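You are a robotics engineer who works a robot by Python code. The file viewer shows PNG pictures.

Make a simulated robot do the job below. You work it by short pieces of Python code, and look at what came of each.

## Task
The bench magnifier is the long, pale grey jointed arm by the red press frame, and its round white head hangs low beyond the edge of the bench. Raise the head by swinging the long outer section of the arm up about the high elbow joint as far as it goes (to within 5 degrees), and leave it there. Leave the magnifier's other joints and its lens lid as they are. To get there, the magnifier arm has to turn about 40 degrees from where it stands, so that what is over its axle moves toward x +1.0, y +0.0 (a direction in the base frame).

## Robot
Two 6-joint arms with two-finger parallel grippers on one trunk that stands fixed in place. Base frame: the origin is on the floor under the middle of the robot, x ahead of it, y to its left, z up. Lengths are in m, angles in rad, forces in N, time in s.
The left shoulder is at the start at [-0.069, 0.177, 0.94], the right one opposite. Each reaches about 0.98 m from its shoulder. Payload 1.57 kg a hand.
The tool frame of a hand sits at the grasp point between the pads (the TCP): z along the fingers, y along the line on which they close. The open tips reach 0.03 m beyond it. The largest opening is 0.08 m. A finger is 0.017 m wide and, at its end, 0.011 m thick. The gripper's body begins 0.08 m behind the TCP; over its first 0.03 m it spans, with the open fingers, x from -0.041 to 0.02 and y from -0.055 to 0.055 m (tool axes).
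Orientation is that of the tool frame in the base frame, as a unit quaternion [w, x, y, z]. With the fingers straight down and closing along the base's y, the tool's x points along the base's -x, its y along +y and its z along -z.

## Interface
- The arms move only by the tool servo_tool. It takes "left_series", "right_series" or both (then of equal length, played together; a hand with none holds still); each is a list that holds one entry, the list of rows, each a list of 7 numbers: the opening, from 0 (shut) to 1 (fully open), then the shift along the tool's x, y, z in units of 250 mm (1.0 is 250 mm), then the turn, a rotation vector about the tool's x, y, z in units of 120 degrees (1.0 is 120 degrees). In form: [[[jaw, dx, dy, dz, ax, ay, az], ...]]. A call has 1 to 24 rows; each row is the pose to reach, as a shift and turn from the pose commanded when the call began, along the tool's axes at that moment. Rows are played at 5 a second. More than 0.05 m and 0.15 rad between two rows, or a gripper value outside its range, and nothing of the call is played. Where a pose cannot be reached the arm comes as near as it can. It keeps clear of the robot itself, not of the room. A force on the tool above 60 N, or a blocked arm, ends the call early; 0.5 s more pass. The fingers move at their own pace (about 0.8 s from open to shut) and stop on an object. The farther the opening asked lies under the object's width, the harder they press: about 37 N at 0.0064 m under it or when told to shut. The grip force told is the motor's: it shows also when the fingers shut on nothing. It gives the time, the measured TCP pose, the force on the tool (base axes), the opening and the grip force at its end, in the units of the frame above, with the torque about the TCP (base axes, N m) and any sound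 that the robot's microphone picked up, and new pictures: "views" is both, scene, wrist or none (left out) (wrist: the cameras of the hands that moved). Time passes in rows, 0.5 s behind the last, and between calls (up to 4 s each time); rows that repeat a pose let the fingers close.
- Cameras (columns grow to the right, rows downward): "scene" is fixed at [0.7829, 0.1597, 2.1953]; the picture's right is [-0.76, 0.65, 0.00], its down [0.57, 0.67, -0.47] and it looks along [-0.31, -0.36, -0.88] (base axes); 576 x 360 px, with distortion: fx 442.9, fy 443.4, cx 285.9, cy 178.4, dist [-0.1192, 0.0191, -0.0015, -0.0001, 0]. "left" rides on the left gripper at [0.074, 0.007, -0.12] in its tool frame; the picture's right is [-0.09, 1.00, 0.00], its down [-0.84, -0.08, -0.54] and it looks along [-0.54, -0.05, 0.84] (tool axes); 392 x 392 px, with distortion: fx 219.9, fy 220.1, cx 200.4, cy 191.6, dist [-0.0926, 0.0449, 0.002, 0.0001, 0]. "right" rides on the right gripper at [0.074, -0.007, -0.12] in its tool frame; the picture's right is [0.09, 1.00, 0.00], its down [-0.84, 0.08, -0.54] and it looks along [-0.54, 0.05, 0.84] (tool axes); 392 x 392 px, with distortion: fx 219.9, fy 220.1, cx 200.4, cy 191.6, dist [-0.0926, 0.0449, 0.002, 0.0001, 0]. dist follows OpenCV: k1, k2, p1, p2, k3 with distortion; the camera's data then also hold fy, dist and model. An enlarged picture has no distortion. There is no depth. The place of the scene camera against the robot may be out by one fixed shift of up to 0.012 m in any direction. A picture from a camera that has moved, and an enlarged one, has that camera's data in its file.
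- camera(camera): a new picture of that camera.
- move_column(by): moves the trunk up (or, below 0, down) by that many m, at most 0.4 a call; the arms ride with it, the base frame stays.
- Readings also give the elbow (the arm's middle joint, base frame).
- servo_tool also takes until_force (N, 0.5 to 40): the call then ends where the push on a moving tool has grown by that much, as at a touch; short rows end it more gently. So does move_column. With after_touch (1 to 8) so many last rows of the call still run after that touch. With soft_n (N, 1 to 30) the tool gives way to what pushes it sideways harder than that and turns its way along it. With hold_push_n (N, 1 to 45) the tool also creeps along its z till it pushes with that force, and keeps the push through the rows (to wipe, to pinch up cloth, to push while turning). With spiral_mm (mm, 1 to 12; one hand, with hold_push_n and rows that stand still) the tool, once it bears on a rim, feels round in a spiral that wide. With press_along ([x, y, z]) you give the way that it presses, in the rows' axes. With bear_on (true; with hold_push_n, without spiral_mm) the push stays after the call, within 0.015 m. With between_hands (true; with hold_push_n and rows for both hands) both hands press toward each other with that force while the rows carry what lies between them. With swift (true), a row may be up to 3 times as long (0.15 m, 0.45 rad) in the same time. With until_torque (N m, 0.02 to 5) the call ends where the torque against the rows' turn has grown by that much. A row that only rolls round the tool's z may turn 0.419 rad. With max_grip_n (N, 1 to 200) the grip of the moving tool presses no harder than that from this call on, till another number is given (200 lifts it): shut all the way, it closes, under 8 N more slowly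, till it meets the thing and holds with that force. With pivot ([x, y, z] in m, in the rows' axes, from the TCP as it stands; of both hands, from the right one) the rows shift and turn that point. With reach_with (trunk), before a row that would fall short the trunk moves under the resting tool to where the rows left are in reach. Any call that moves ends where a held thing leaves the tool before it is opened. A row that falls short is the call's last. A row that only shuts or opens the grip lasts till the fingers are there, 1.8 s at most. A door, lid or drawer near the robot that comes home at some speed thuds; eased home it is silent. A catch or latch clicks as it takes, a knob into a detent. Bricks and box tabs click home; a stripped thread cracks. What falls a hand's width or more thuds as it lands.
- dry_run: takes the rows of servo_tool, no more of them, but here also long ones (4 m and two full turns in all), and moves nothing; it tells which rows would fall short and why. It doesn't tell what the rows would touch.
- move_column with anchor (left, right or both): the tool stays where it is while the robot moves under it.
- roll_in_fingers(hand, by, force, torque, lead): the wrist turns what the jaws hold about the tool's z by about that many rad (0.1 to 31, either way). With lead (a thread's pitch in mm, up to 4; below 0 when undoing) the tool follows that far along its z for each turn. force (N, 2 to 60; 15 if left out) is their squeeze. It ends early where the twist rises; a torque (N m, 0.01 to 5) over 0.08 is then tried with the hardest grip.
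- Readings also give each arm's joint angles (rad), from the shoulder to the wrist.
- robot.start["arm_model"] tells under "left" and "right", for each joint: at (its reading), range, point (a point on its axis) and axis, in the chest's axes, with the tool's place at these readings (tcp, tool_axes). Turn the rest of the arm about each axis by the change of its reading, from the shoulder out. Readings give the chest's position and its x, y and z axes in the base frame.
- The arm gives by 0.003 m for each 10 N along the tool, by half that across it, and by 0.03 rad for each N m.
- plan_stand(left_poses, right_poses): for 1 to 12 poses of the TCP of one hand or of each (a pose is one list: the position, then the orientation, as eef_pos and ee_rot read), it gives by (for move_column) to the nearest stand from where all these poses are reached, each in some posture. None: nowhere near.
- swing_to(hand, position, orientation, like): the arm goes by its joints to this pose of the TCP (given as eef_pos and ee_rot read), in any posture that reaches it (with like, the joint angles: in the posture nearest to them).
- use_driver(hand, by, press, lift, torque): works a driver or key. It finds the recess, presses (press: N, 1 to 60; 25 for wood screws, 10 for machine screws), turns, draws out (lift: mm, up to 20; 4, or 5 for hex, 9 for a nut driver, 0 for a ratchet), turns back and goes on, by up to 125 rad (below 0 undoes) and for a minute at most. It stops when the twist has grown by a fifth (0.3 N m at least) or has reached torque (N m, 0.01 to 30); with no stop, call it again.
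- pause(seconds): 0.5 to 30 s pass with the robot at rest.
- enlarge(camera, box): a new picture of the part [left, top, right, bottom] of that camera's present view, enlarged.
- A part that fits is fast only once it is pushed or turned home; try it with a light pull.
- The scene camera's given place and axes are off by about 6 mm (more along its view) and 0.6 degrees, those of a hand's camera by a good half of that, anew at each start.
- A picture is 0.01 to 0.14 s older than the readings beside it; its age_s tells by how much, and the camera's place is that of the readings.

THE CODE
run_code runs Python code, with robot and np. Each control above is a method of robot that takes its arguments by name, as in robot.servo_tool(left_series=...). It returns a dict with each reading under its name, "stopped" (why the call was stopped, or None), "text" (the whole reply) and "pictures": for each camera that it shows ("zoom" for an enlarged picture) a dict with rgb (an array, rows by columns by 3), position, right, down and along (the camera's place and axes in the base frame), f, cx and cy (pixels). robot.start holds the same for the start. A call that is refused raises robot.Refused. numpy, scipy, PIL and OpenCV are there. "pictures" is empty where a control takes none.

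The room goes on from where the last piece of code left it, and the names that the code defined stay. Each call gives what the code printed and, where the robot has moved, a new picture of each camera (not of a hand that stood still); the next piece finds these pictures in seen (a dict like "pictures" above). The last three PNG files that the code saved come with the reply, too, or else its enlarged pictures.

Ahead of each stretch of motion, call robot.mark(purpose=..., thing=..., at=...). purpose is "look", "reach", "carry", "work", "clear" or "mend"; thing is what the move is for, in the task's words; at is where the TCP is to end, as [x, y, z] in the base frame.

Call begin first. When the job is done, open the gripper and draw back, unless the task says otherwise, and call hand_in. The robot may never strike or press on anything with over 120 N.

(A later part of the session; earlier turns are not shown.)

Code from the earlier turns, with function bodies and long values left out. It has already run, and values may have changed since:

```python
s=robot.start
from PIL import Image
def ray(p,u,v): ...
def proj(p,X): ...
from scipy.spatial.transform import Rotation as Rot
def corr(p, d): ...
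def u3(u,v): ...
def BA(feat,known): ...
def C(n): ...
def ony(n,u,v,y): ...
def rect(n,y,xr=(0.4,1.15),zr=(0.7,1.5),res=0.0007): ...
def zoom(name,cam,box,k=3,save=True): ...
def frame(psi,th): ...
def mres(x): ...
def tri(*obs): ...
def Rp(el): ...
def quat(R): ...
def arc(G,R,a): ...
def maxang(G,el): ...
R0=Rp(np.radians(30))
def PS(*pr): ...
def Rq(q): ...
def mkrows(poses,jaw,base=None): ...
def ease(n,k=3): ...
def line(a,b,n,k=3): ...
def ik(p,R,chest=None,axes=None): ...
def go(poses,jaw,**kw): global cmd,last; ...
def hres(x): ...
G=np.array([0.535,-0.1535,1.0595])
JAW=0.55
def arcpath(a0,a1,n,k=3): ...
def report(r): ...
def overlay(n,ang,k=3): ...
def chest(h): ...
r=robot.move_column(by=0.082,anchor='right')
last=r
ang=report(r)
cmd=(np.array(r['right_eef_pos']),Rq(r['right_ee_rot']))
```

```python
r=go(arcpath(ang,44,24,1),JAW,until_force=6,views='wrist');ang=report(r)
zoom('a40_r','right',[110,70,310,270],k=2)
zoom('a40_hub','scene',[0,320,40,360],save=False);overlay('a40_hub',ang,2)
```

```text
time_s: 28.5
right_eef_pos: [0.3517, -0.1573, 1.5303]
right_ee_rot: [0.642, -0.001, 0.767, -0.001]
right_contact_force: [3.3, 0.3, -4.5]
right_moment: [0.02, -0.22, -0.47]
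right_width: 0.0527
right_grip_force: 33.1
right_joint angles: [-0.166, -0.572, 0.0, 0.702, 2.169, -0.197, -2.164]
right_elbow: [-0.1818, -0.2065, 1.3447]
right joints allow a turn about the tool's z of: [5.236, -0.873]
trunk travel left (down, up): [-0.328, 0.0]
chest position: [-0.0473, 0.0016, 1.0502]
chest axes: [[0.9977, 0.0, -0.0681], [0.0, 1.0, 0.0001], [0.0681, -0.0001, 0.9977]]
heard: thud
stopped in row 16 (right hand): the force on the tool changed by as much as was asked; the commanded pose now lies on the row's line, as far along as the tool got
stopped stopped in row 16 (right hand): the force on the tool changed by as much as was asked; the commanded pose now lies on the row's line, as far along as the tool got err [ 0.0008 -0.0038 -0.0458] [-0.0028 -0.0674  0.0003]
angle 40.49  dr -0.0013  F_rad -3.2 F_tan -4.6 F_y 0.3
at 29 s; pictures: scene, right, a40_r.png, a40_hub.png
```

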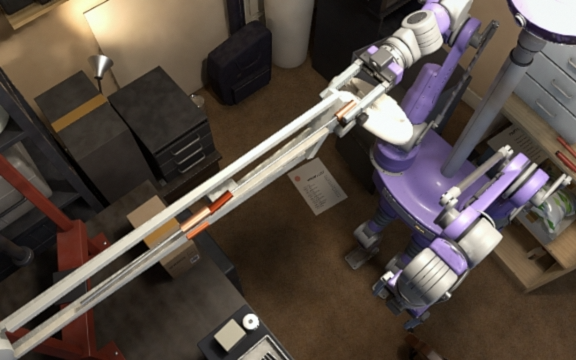

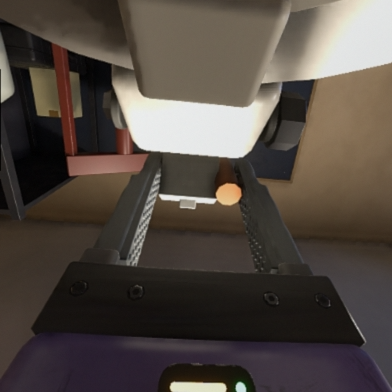

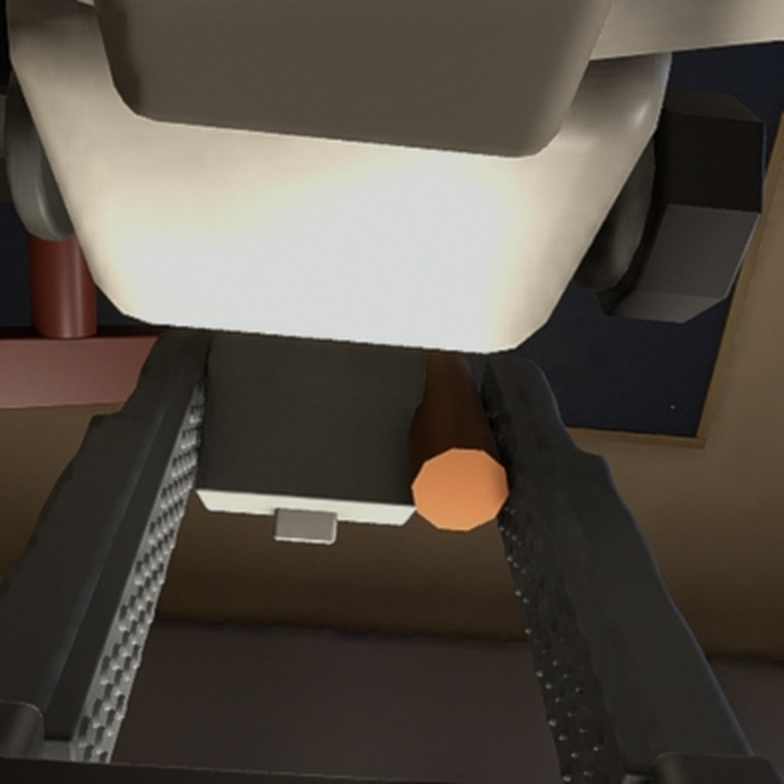

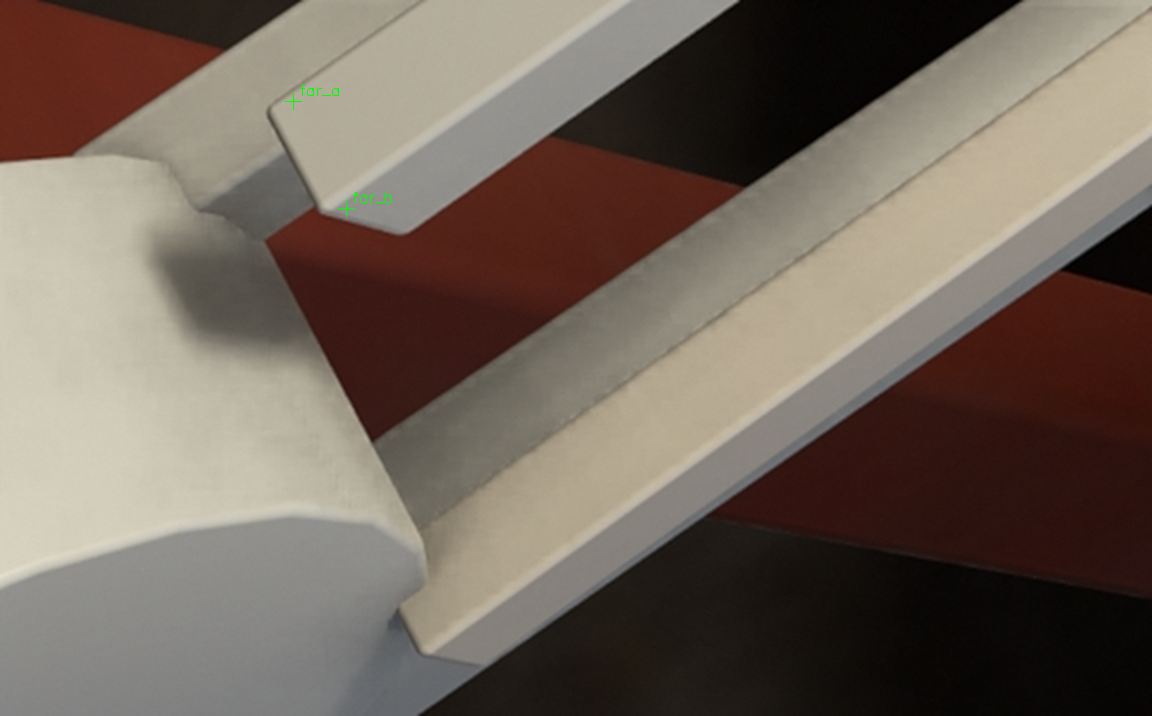

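```python
p1,R1=cmd
W1=p1-0.22*R1[:,2]
ret=[]
for t in ease(14):
    b=0.055*np.sin(min(t/0.8,1)*np.pi/2);u=max(0,(t-0.2)/0.8)
    R=Rot.from_rotvec([0,-np.radians(30)*u**1.3,0]).as_matrix()@R1
    ret.append((W1-b*R1[:,2]+0.22*R[:,2],R))
print(ret[-1][0]);print(robot.dry_run(right_series=[mkrows(ret,1)])['text'])
robot.mark(purpose='clear',thing='outer section of the magnifier arm',at=[float(v) for v in ret[-1][0]])
zoom('e_held','scene',[305,70,420,160],save=False);overlay('e_held',ang,3)
r=go([cmd],1,views='wrist')
zoom('e_free','scene',[305,70,420,160],save=False);overlay('e_free',ang,3)
```

```text
[ 0.2879 -0.1573  1.6535]
every row is in reach
time_s: 29.5
right_eef_pos: [0.3491, -0.1539, 1.5301]
right_ee_rot: [0.634, -0.002, 0.773, 0.003]
right_contact_force: [-0.1, 0.7, 0.1]
right_mean force: [1.26, 0.07, -1.35]
right_moment: [0.01, -0.03, -0.01]
right_width: 0.0798
right_grip_force: 0.1
right_joint angles: [-0.188, -0.565, 0.0, 0.689, 2.194, -0.222, -2.18]
right_elbow: [-0.1762, -0.2085, 1.3506]
right joints allow a turn about the tool's z of: [5.236, -0.873]
trunk travel left (down, up): [-0.328, 0.0]
chest position: [-0.0482, -0.0004, 1.0508]
chest axes: [[0.9978, 0.0, -0.0669], [0.0, 1.0, 0.0], [0.0669, 0.0, 0.9978]]
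stopped None err [-0.0026  0.0034 -0.0002] [0.0048 0.02   0.0066]
at 29 s; pictures: scene, right, e_held.png, e_free.png
```

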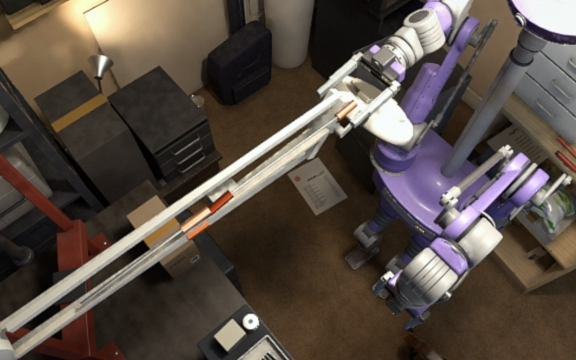

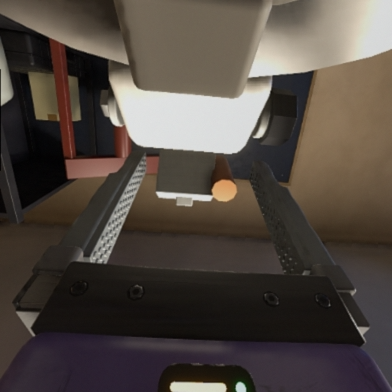

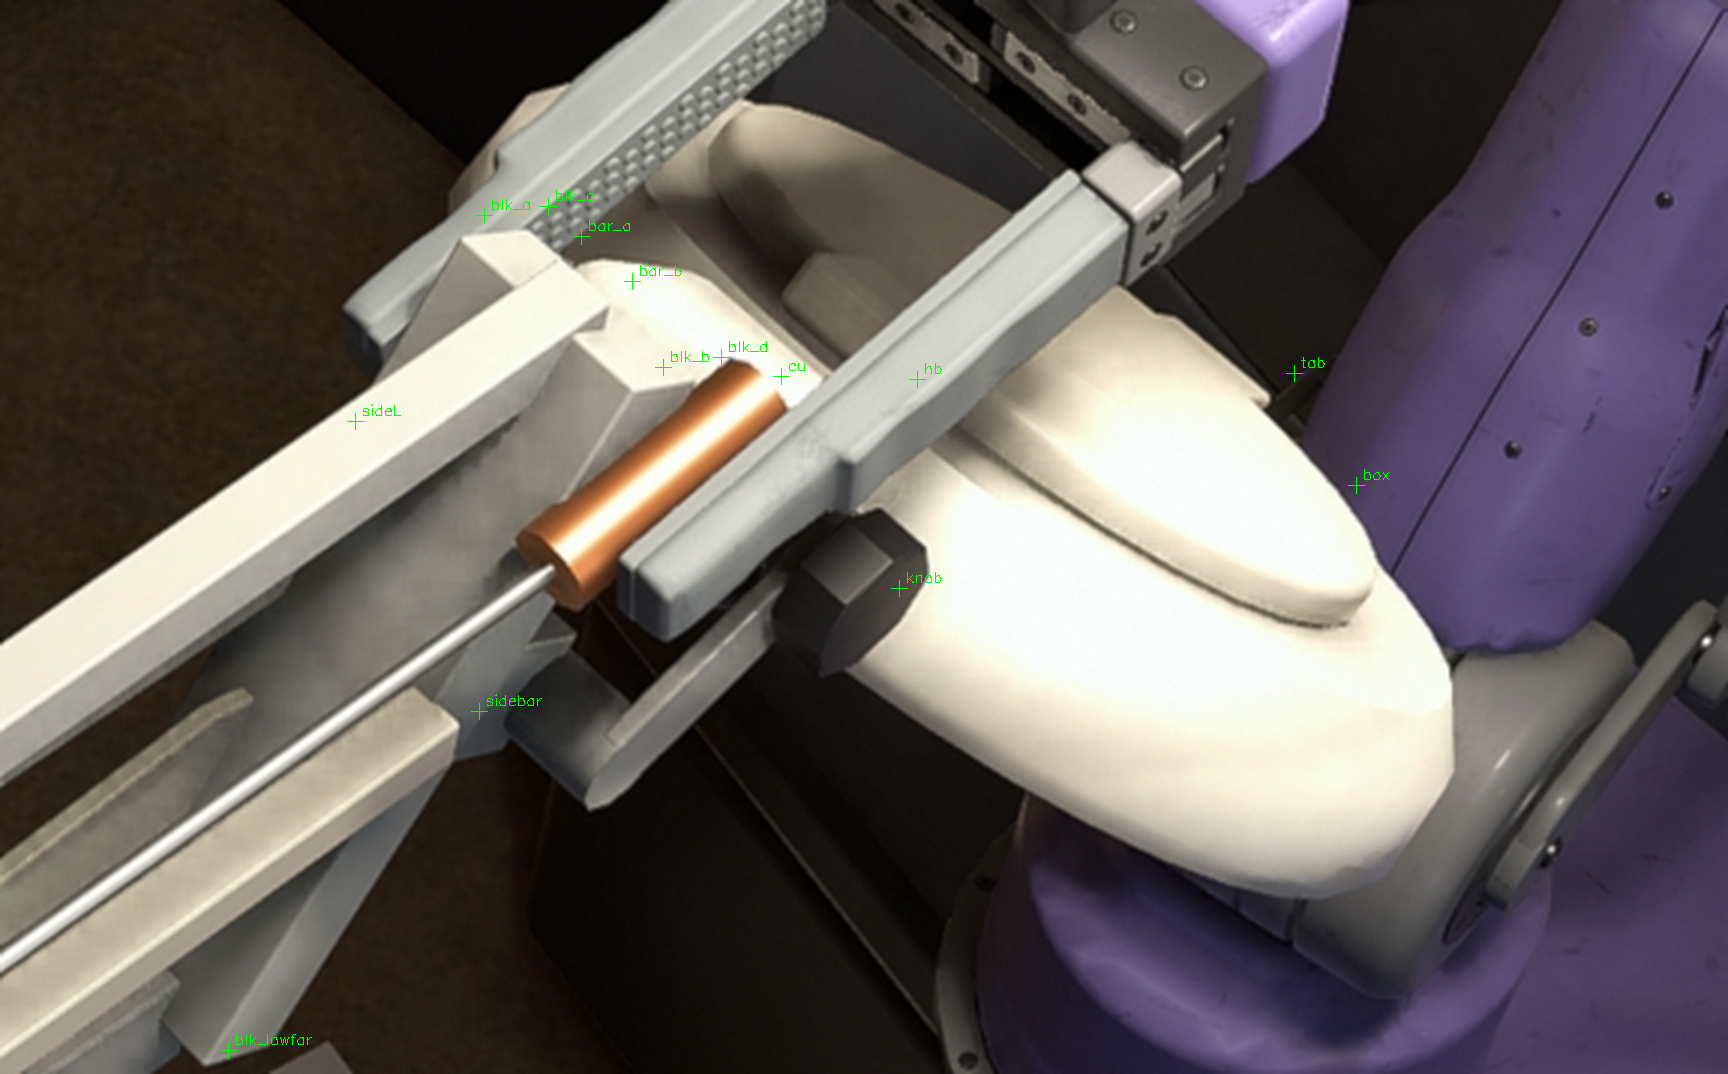

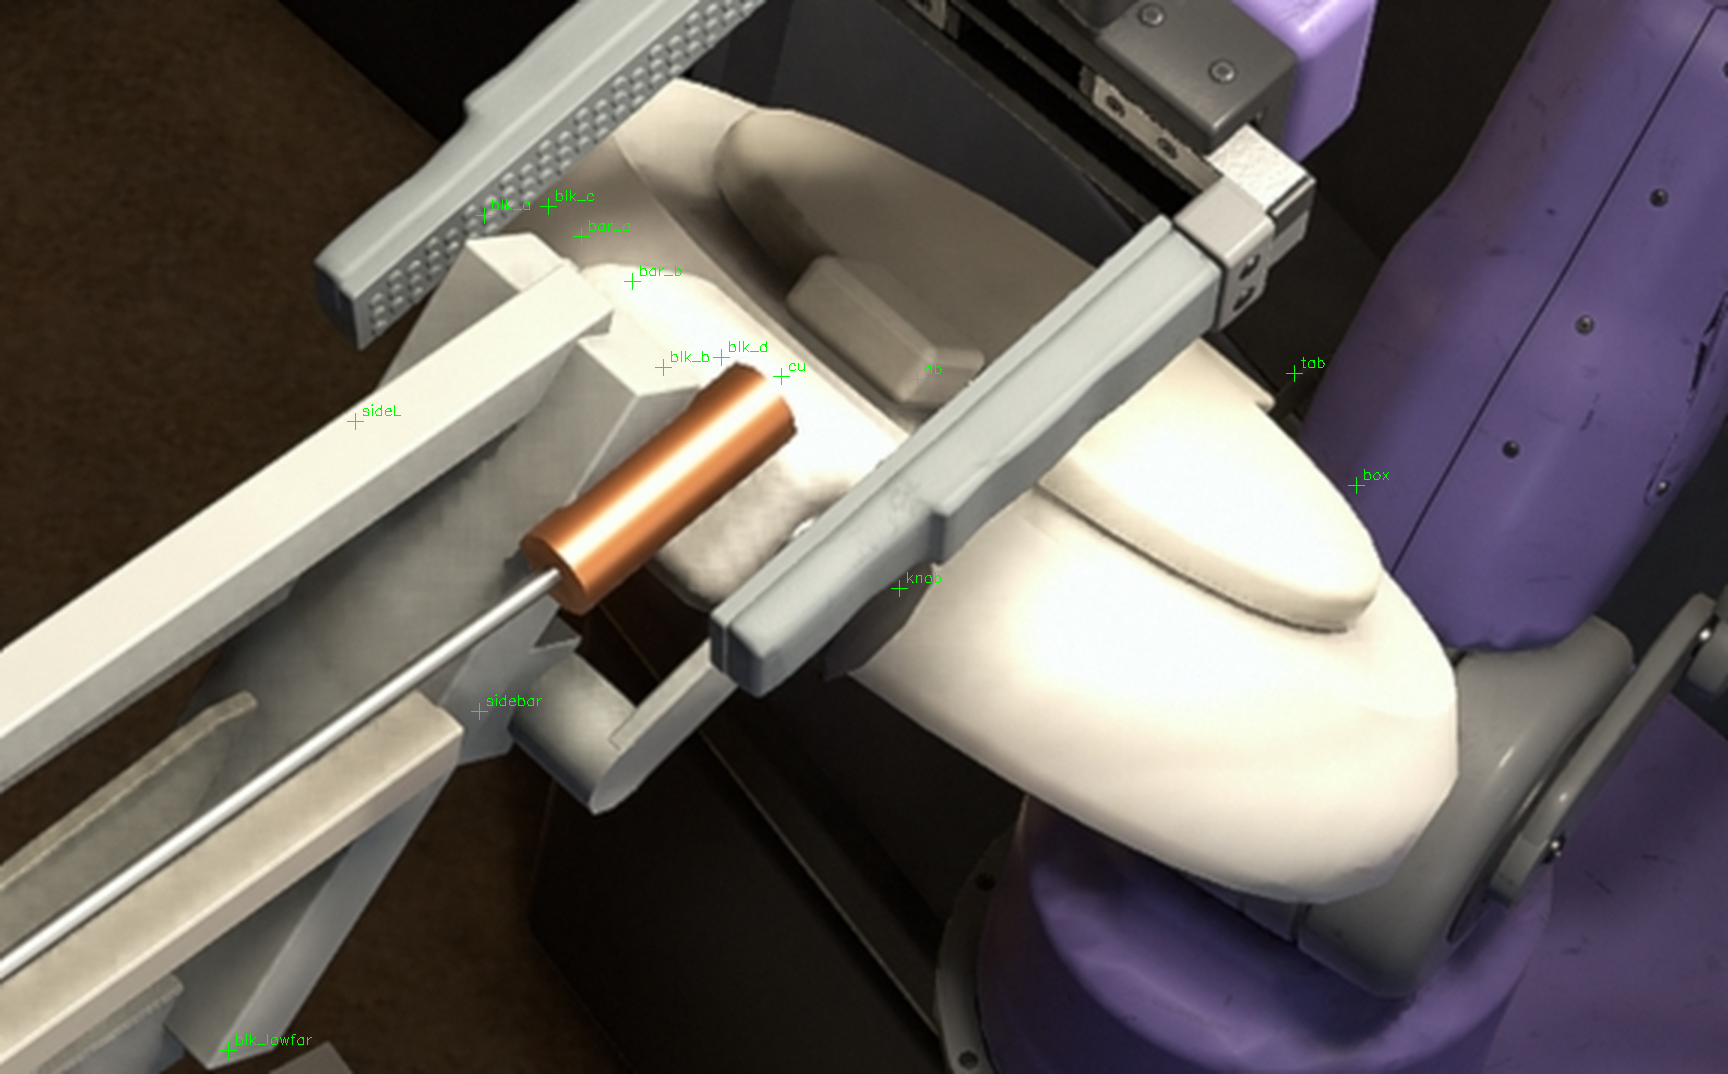

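```python
cmd=(np.array(last['right_eef_pos']),Rq(last['right_ee_rot']))
p1,R1=cmd
W1=p1-0.22*R1[:,2]
ret=[]
for t in ease(14):
    b=0.055*np.sin(min(t/0.8,1)*np.pi/2);u=max(0,(t-0.2)/0.8)
    R=Rot.from_rotvec([0,-np.radians(32)*u**1.3,0]).as_matrix()@R1
    ret.append((W1-b*R1[:,2]+np.array([0,-0.006*u,0])+0.22*R[:,2],R))
d=robot.dry_run(right_series=[mkrows(ret,1)])['text'];print(d)
if d.startswith('every'):
    robot.mark(purpose='clear',thing='outer section of the magnifier arm',at=[float(v) for v in ret[-1][0]])
    r=go(ret,1,views='both')
    zoom('f_s','scene',[305,70,420,160],save=False);overlay('f_s',ang,3)
    sc=r['pictures']['scene']['rgb']
    Image.fromarray(np.vstack([s['pictures']['scene']['rgb'],sc])).resize((1152,1440),Image.LANCZOS).save('cmp.png')
    zoom('f_r','right',[100,0,300,200],save=False);overlay('f_r',ang,3)
```

```text
every row is in reach
time_s: 32.7
right_eef_pos: [0.2848, -0.1592, 1.6618]
right_ee_rot: [0.823, -0.005, 0.568, 0.002]
right_contact_force: [0.1, -0.4, 0.7]
right_moment: [-0.01, 0.01, -0.02]
right_width: 0.0798
right_grip_force: 0.0
right_joint angles: [-0.244, -0.649, 0.0, 0.564, 0.466, -0.485, -0.524]
right_elbow: [-0.1996, -0.2256, 1.3348]
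right joints allow a turn about the tool's z of: [3.491, -2.443]
trunk travel left (down, up): [-0.328, 0.0]
chest position: [-0.0482, -0.0003, 1.0508]
chest axes: [[0.9978, 0.0, -0.0669], [0.0, 1.0, -0.0001], [0.0669, 0.0001, 0.9978]]
stopped None err [-0.0004  0.0011  0.0001] [-0.0041 -0.0011  0.002 ]
at 33 s; pictures: scene, right, f_s.png, cmp.png, f_r.png
```

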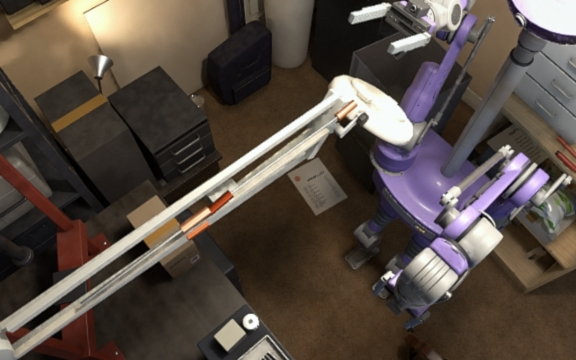

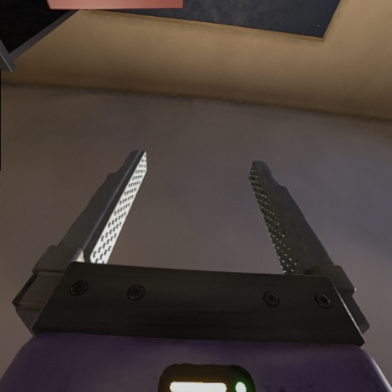

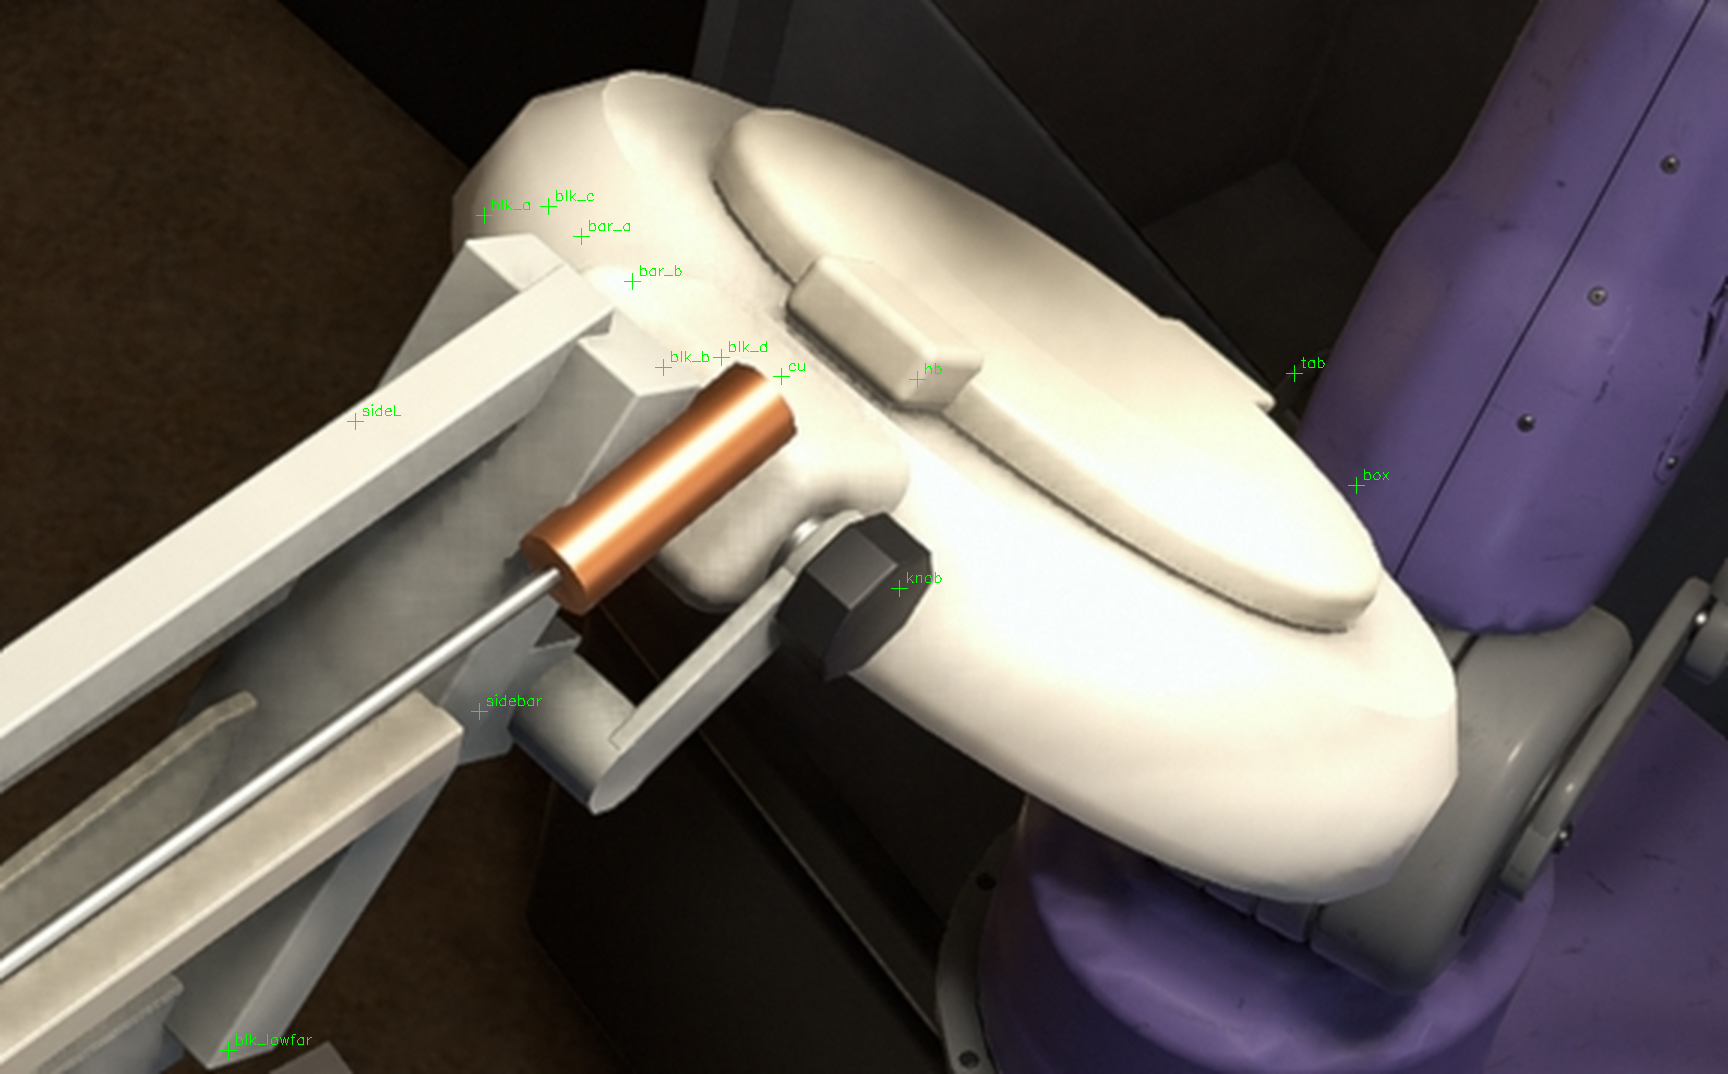

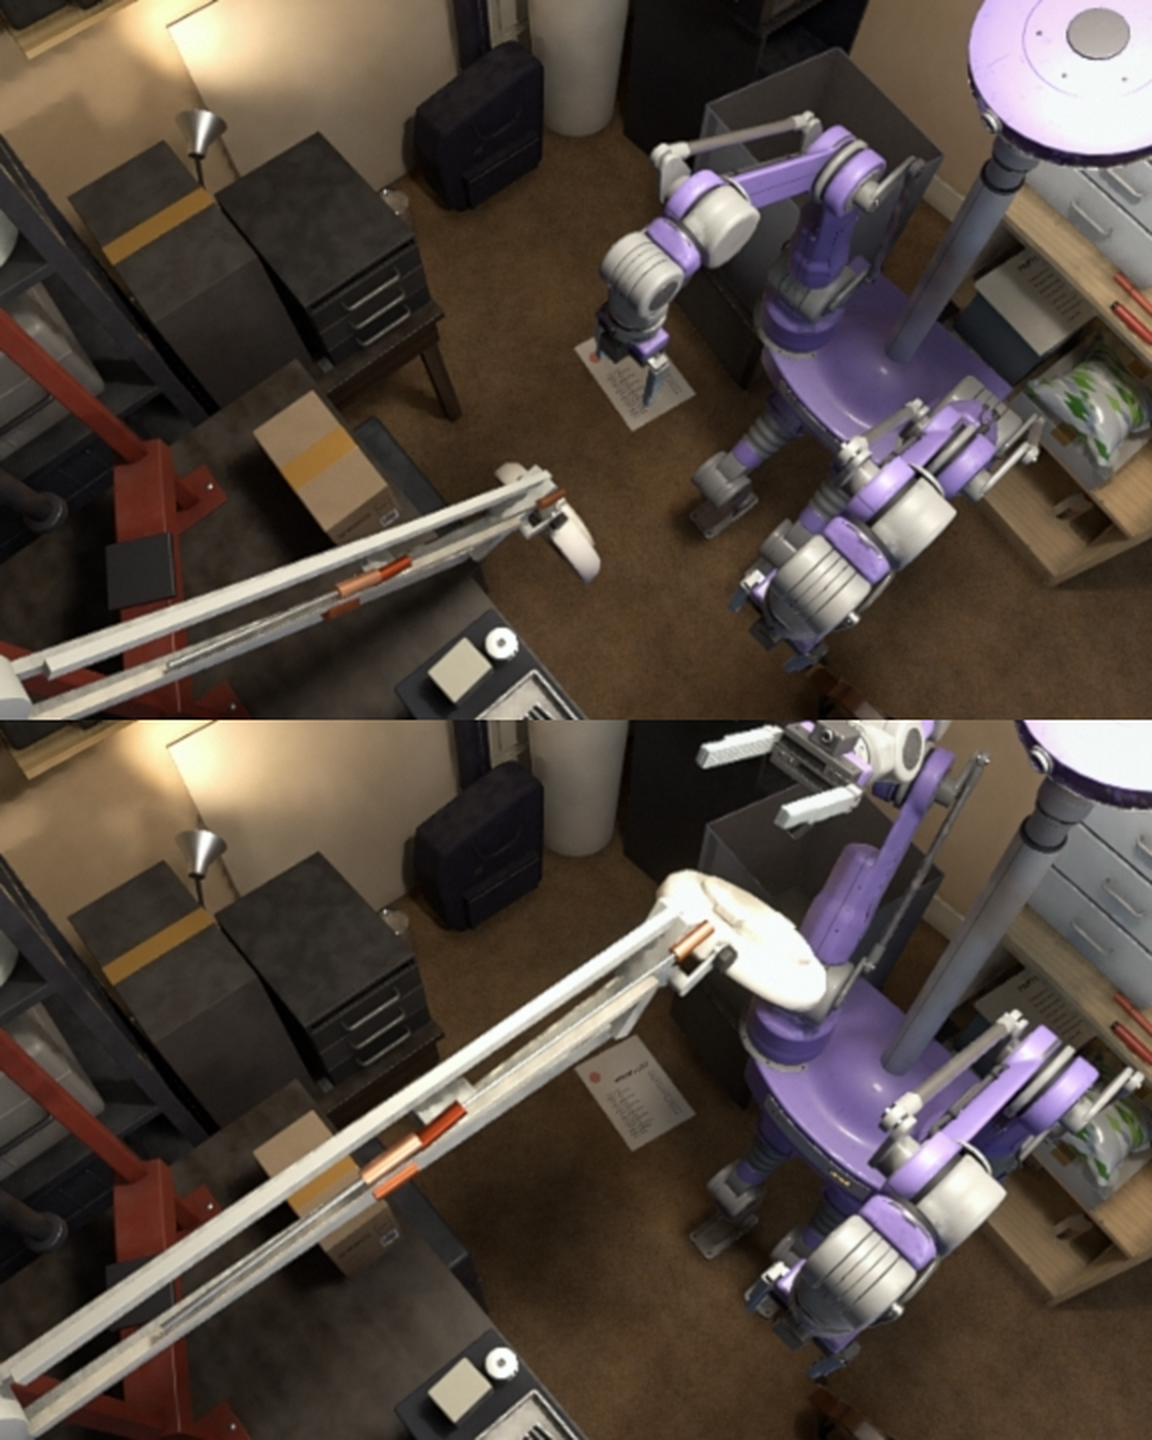

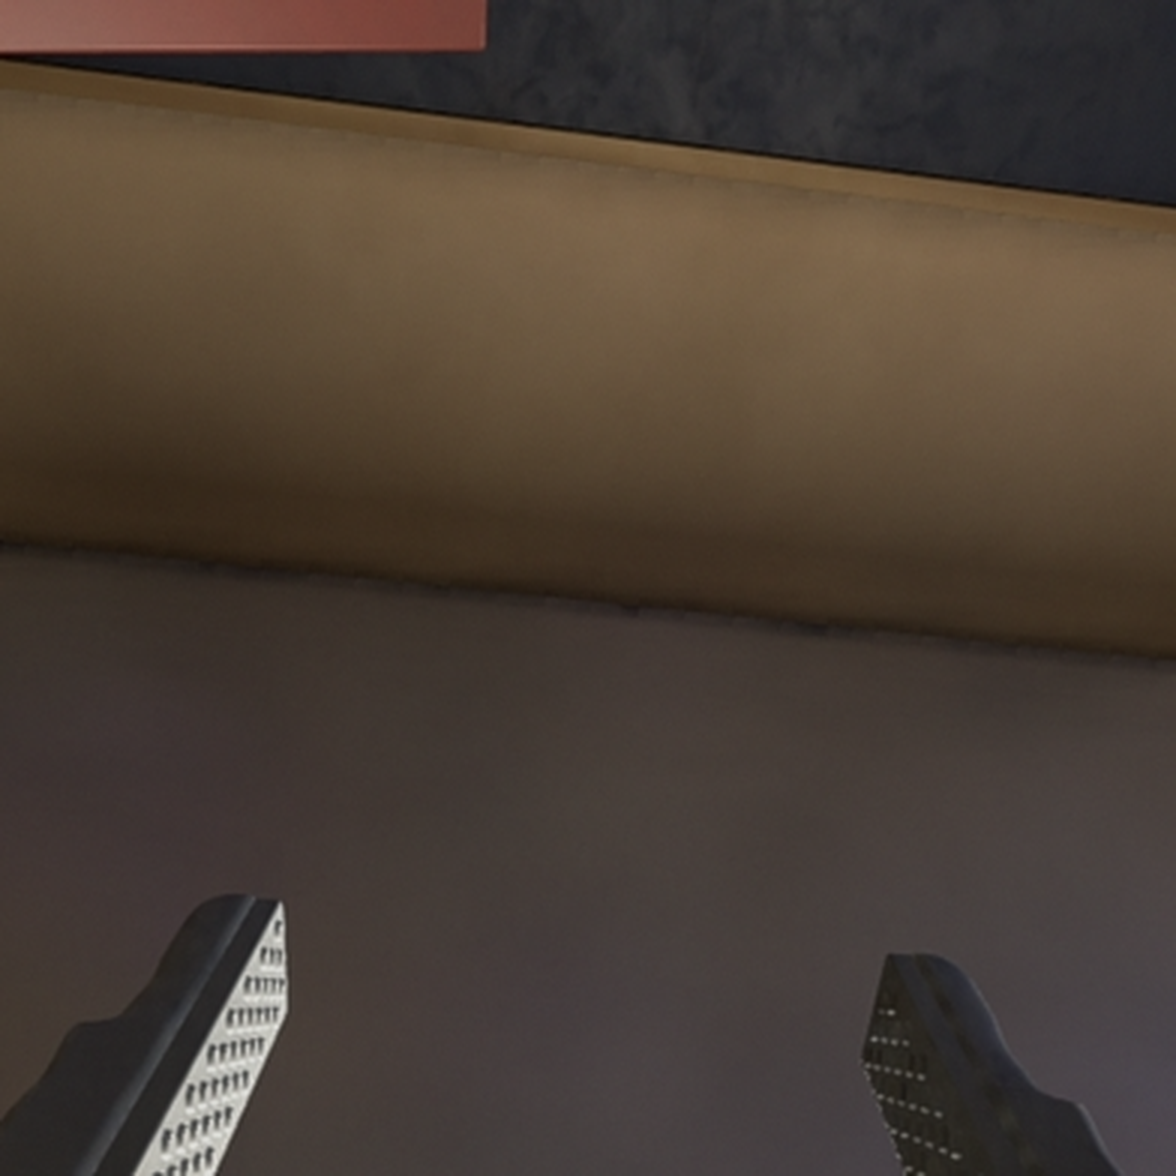

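Request:
hand_in()

```text
Handed in.
```

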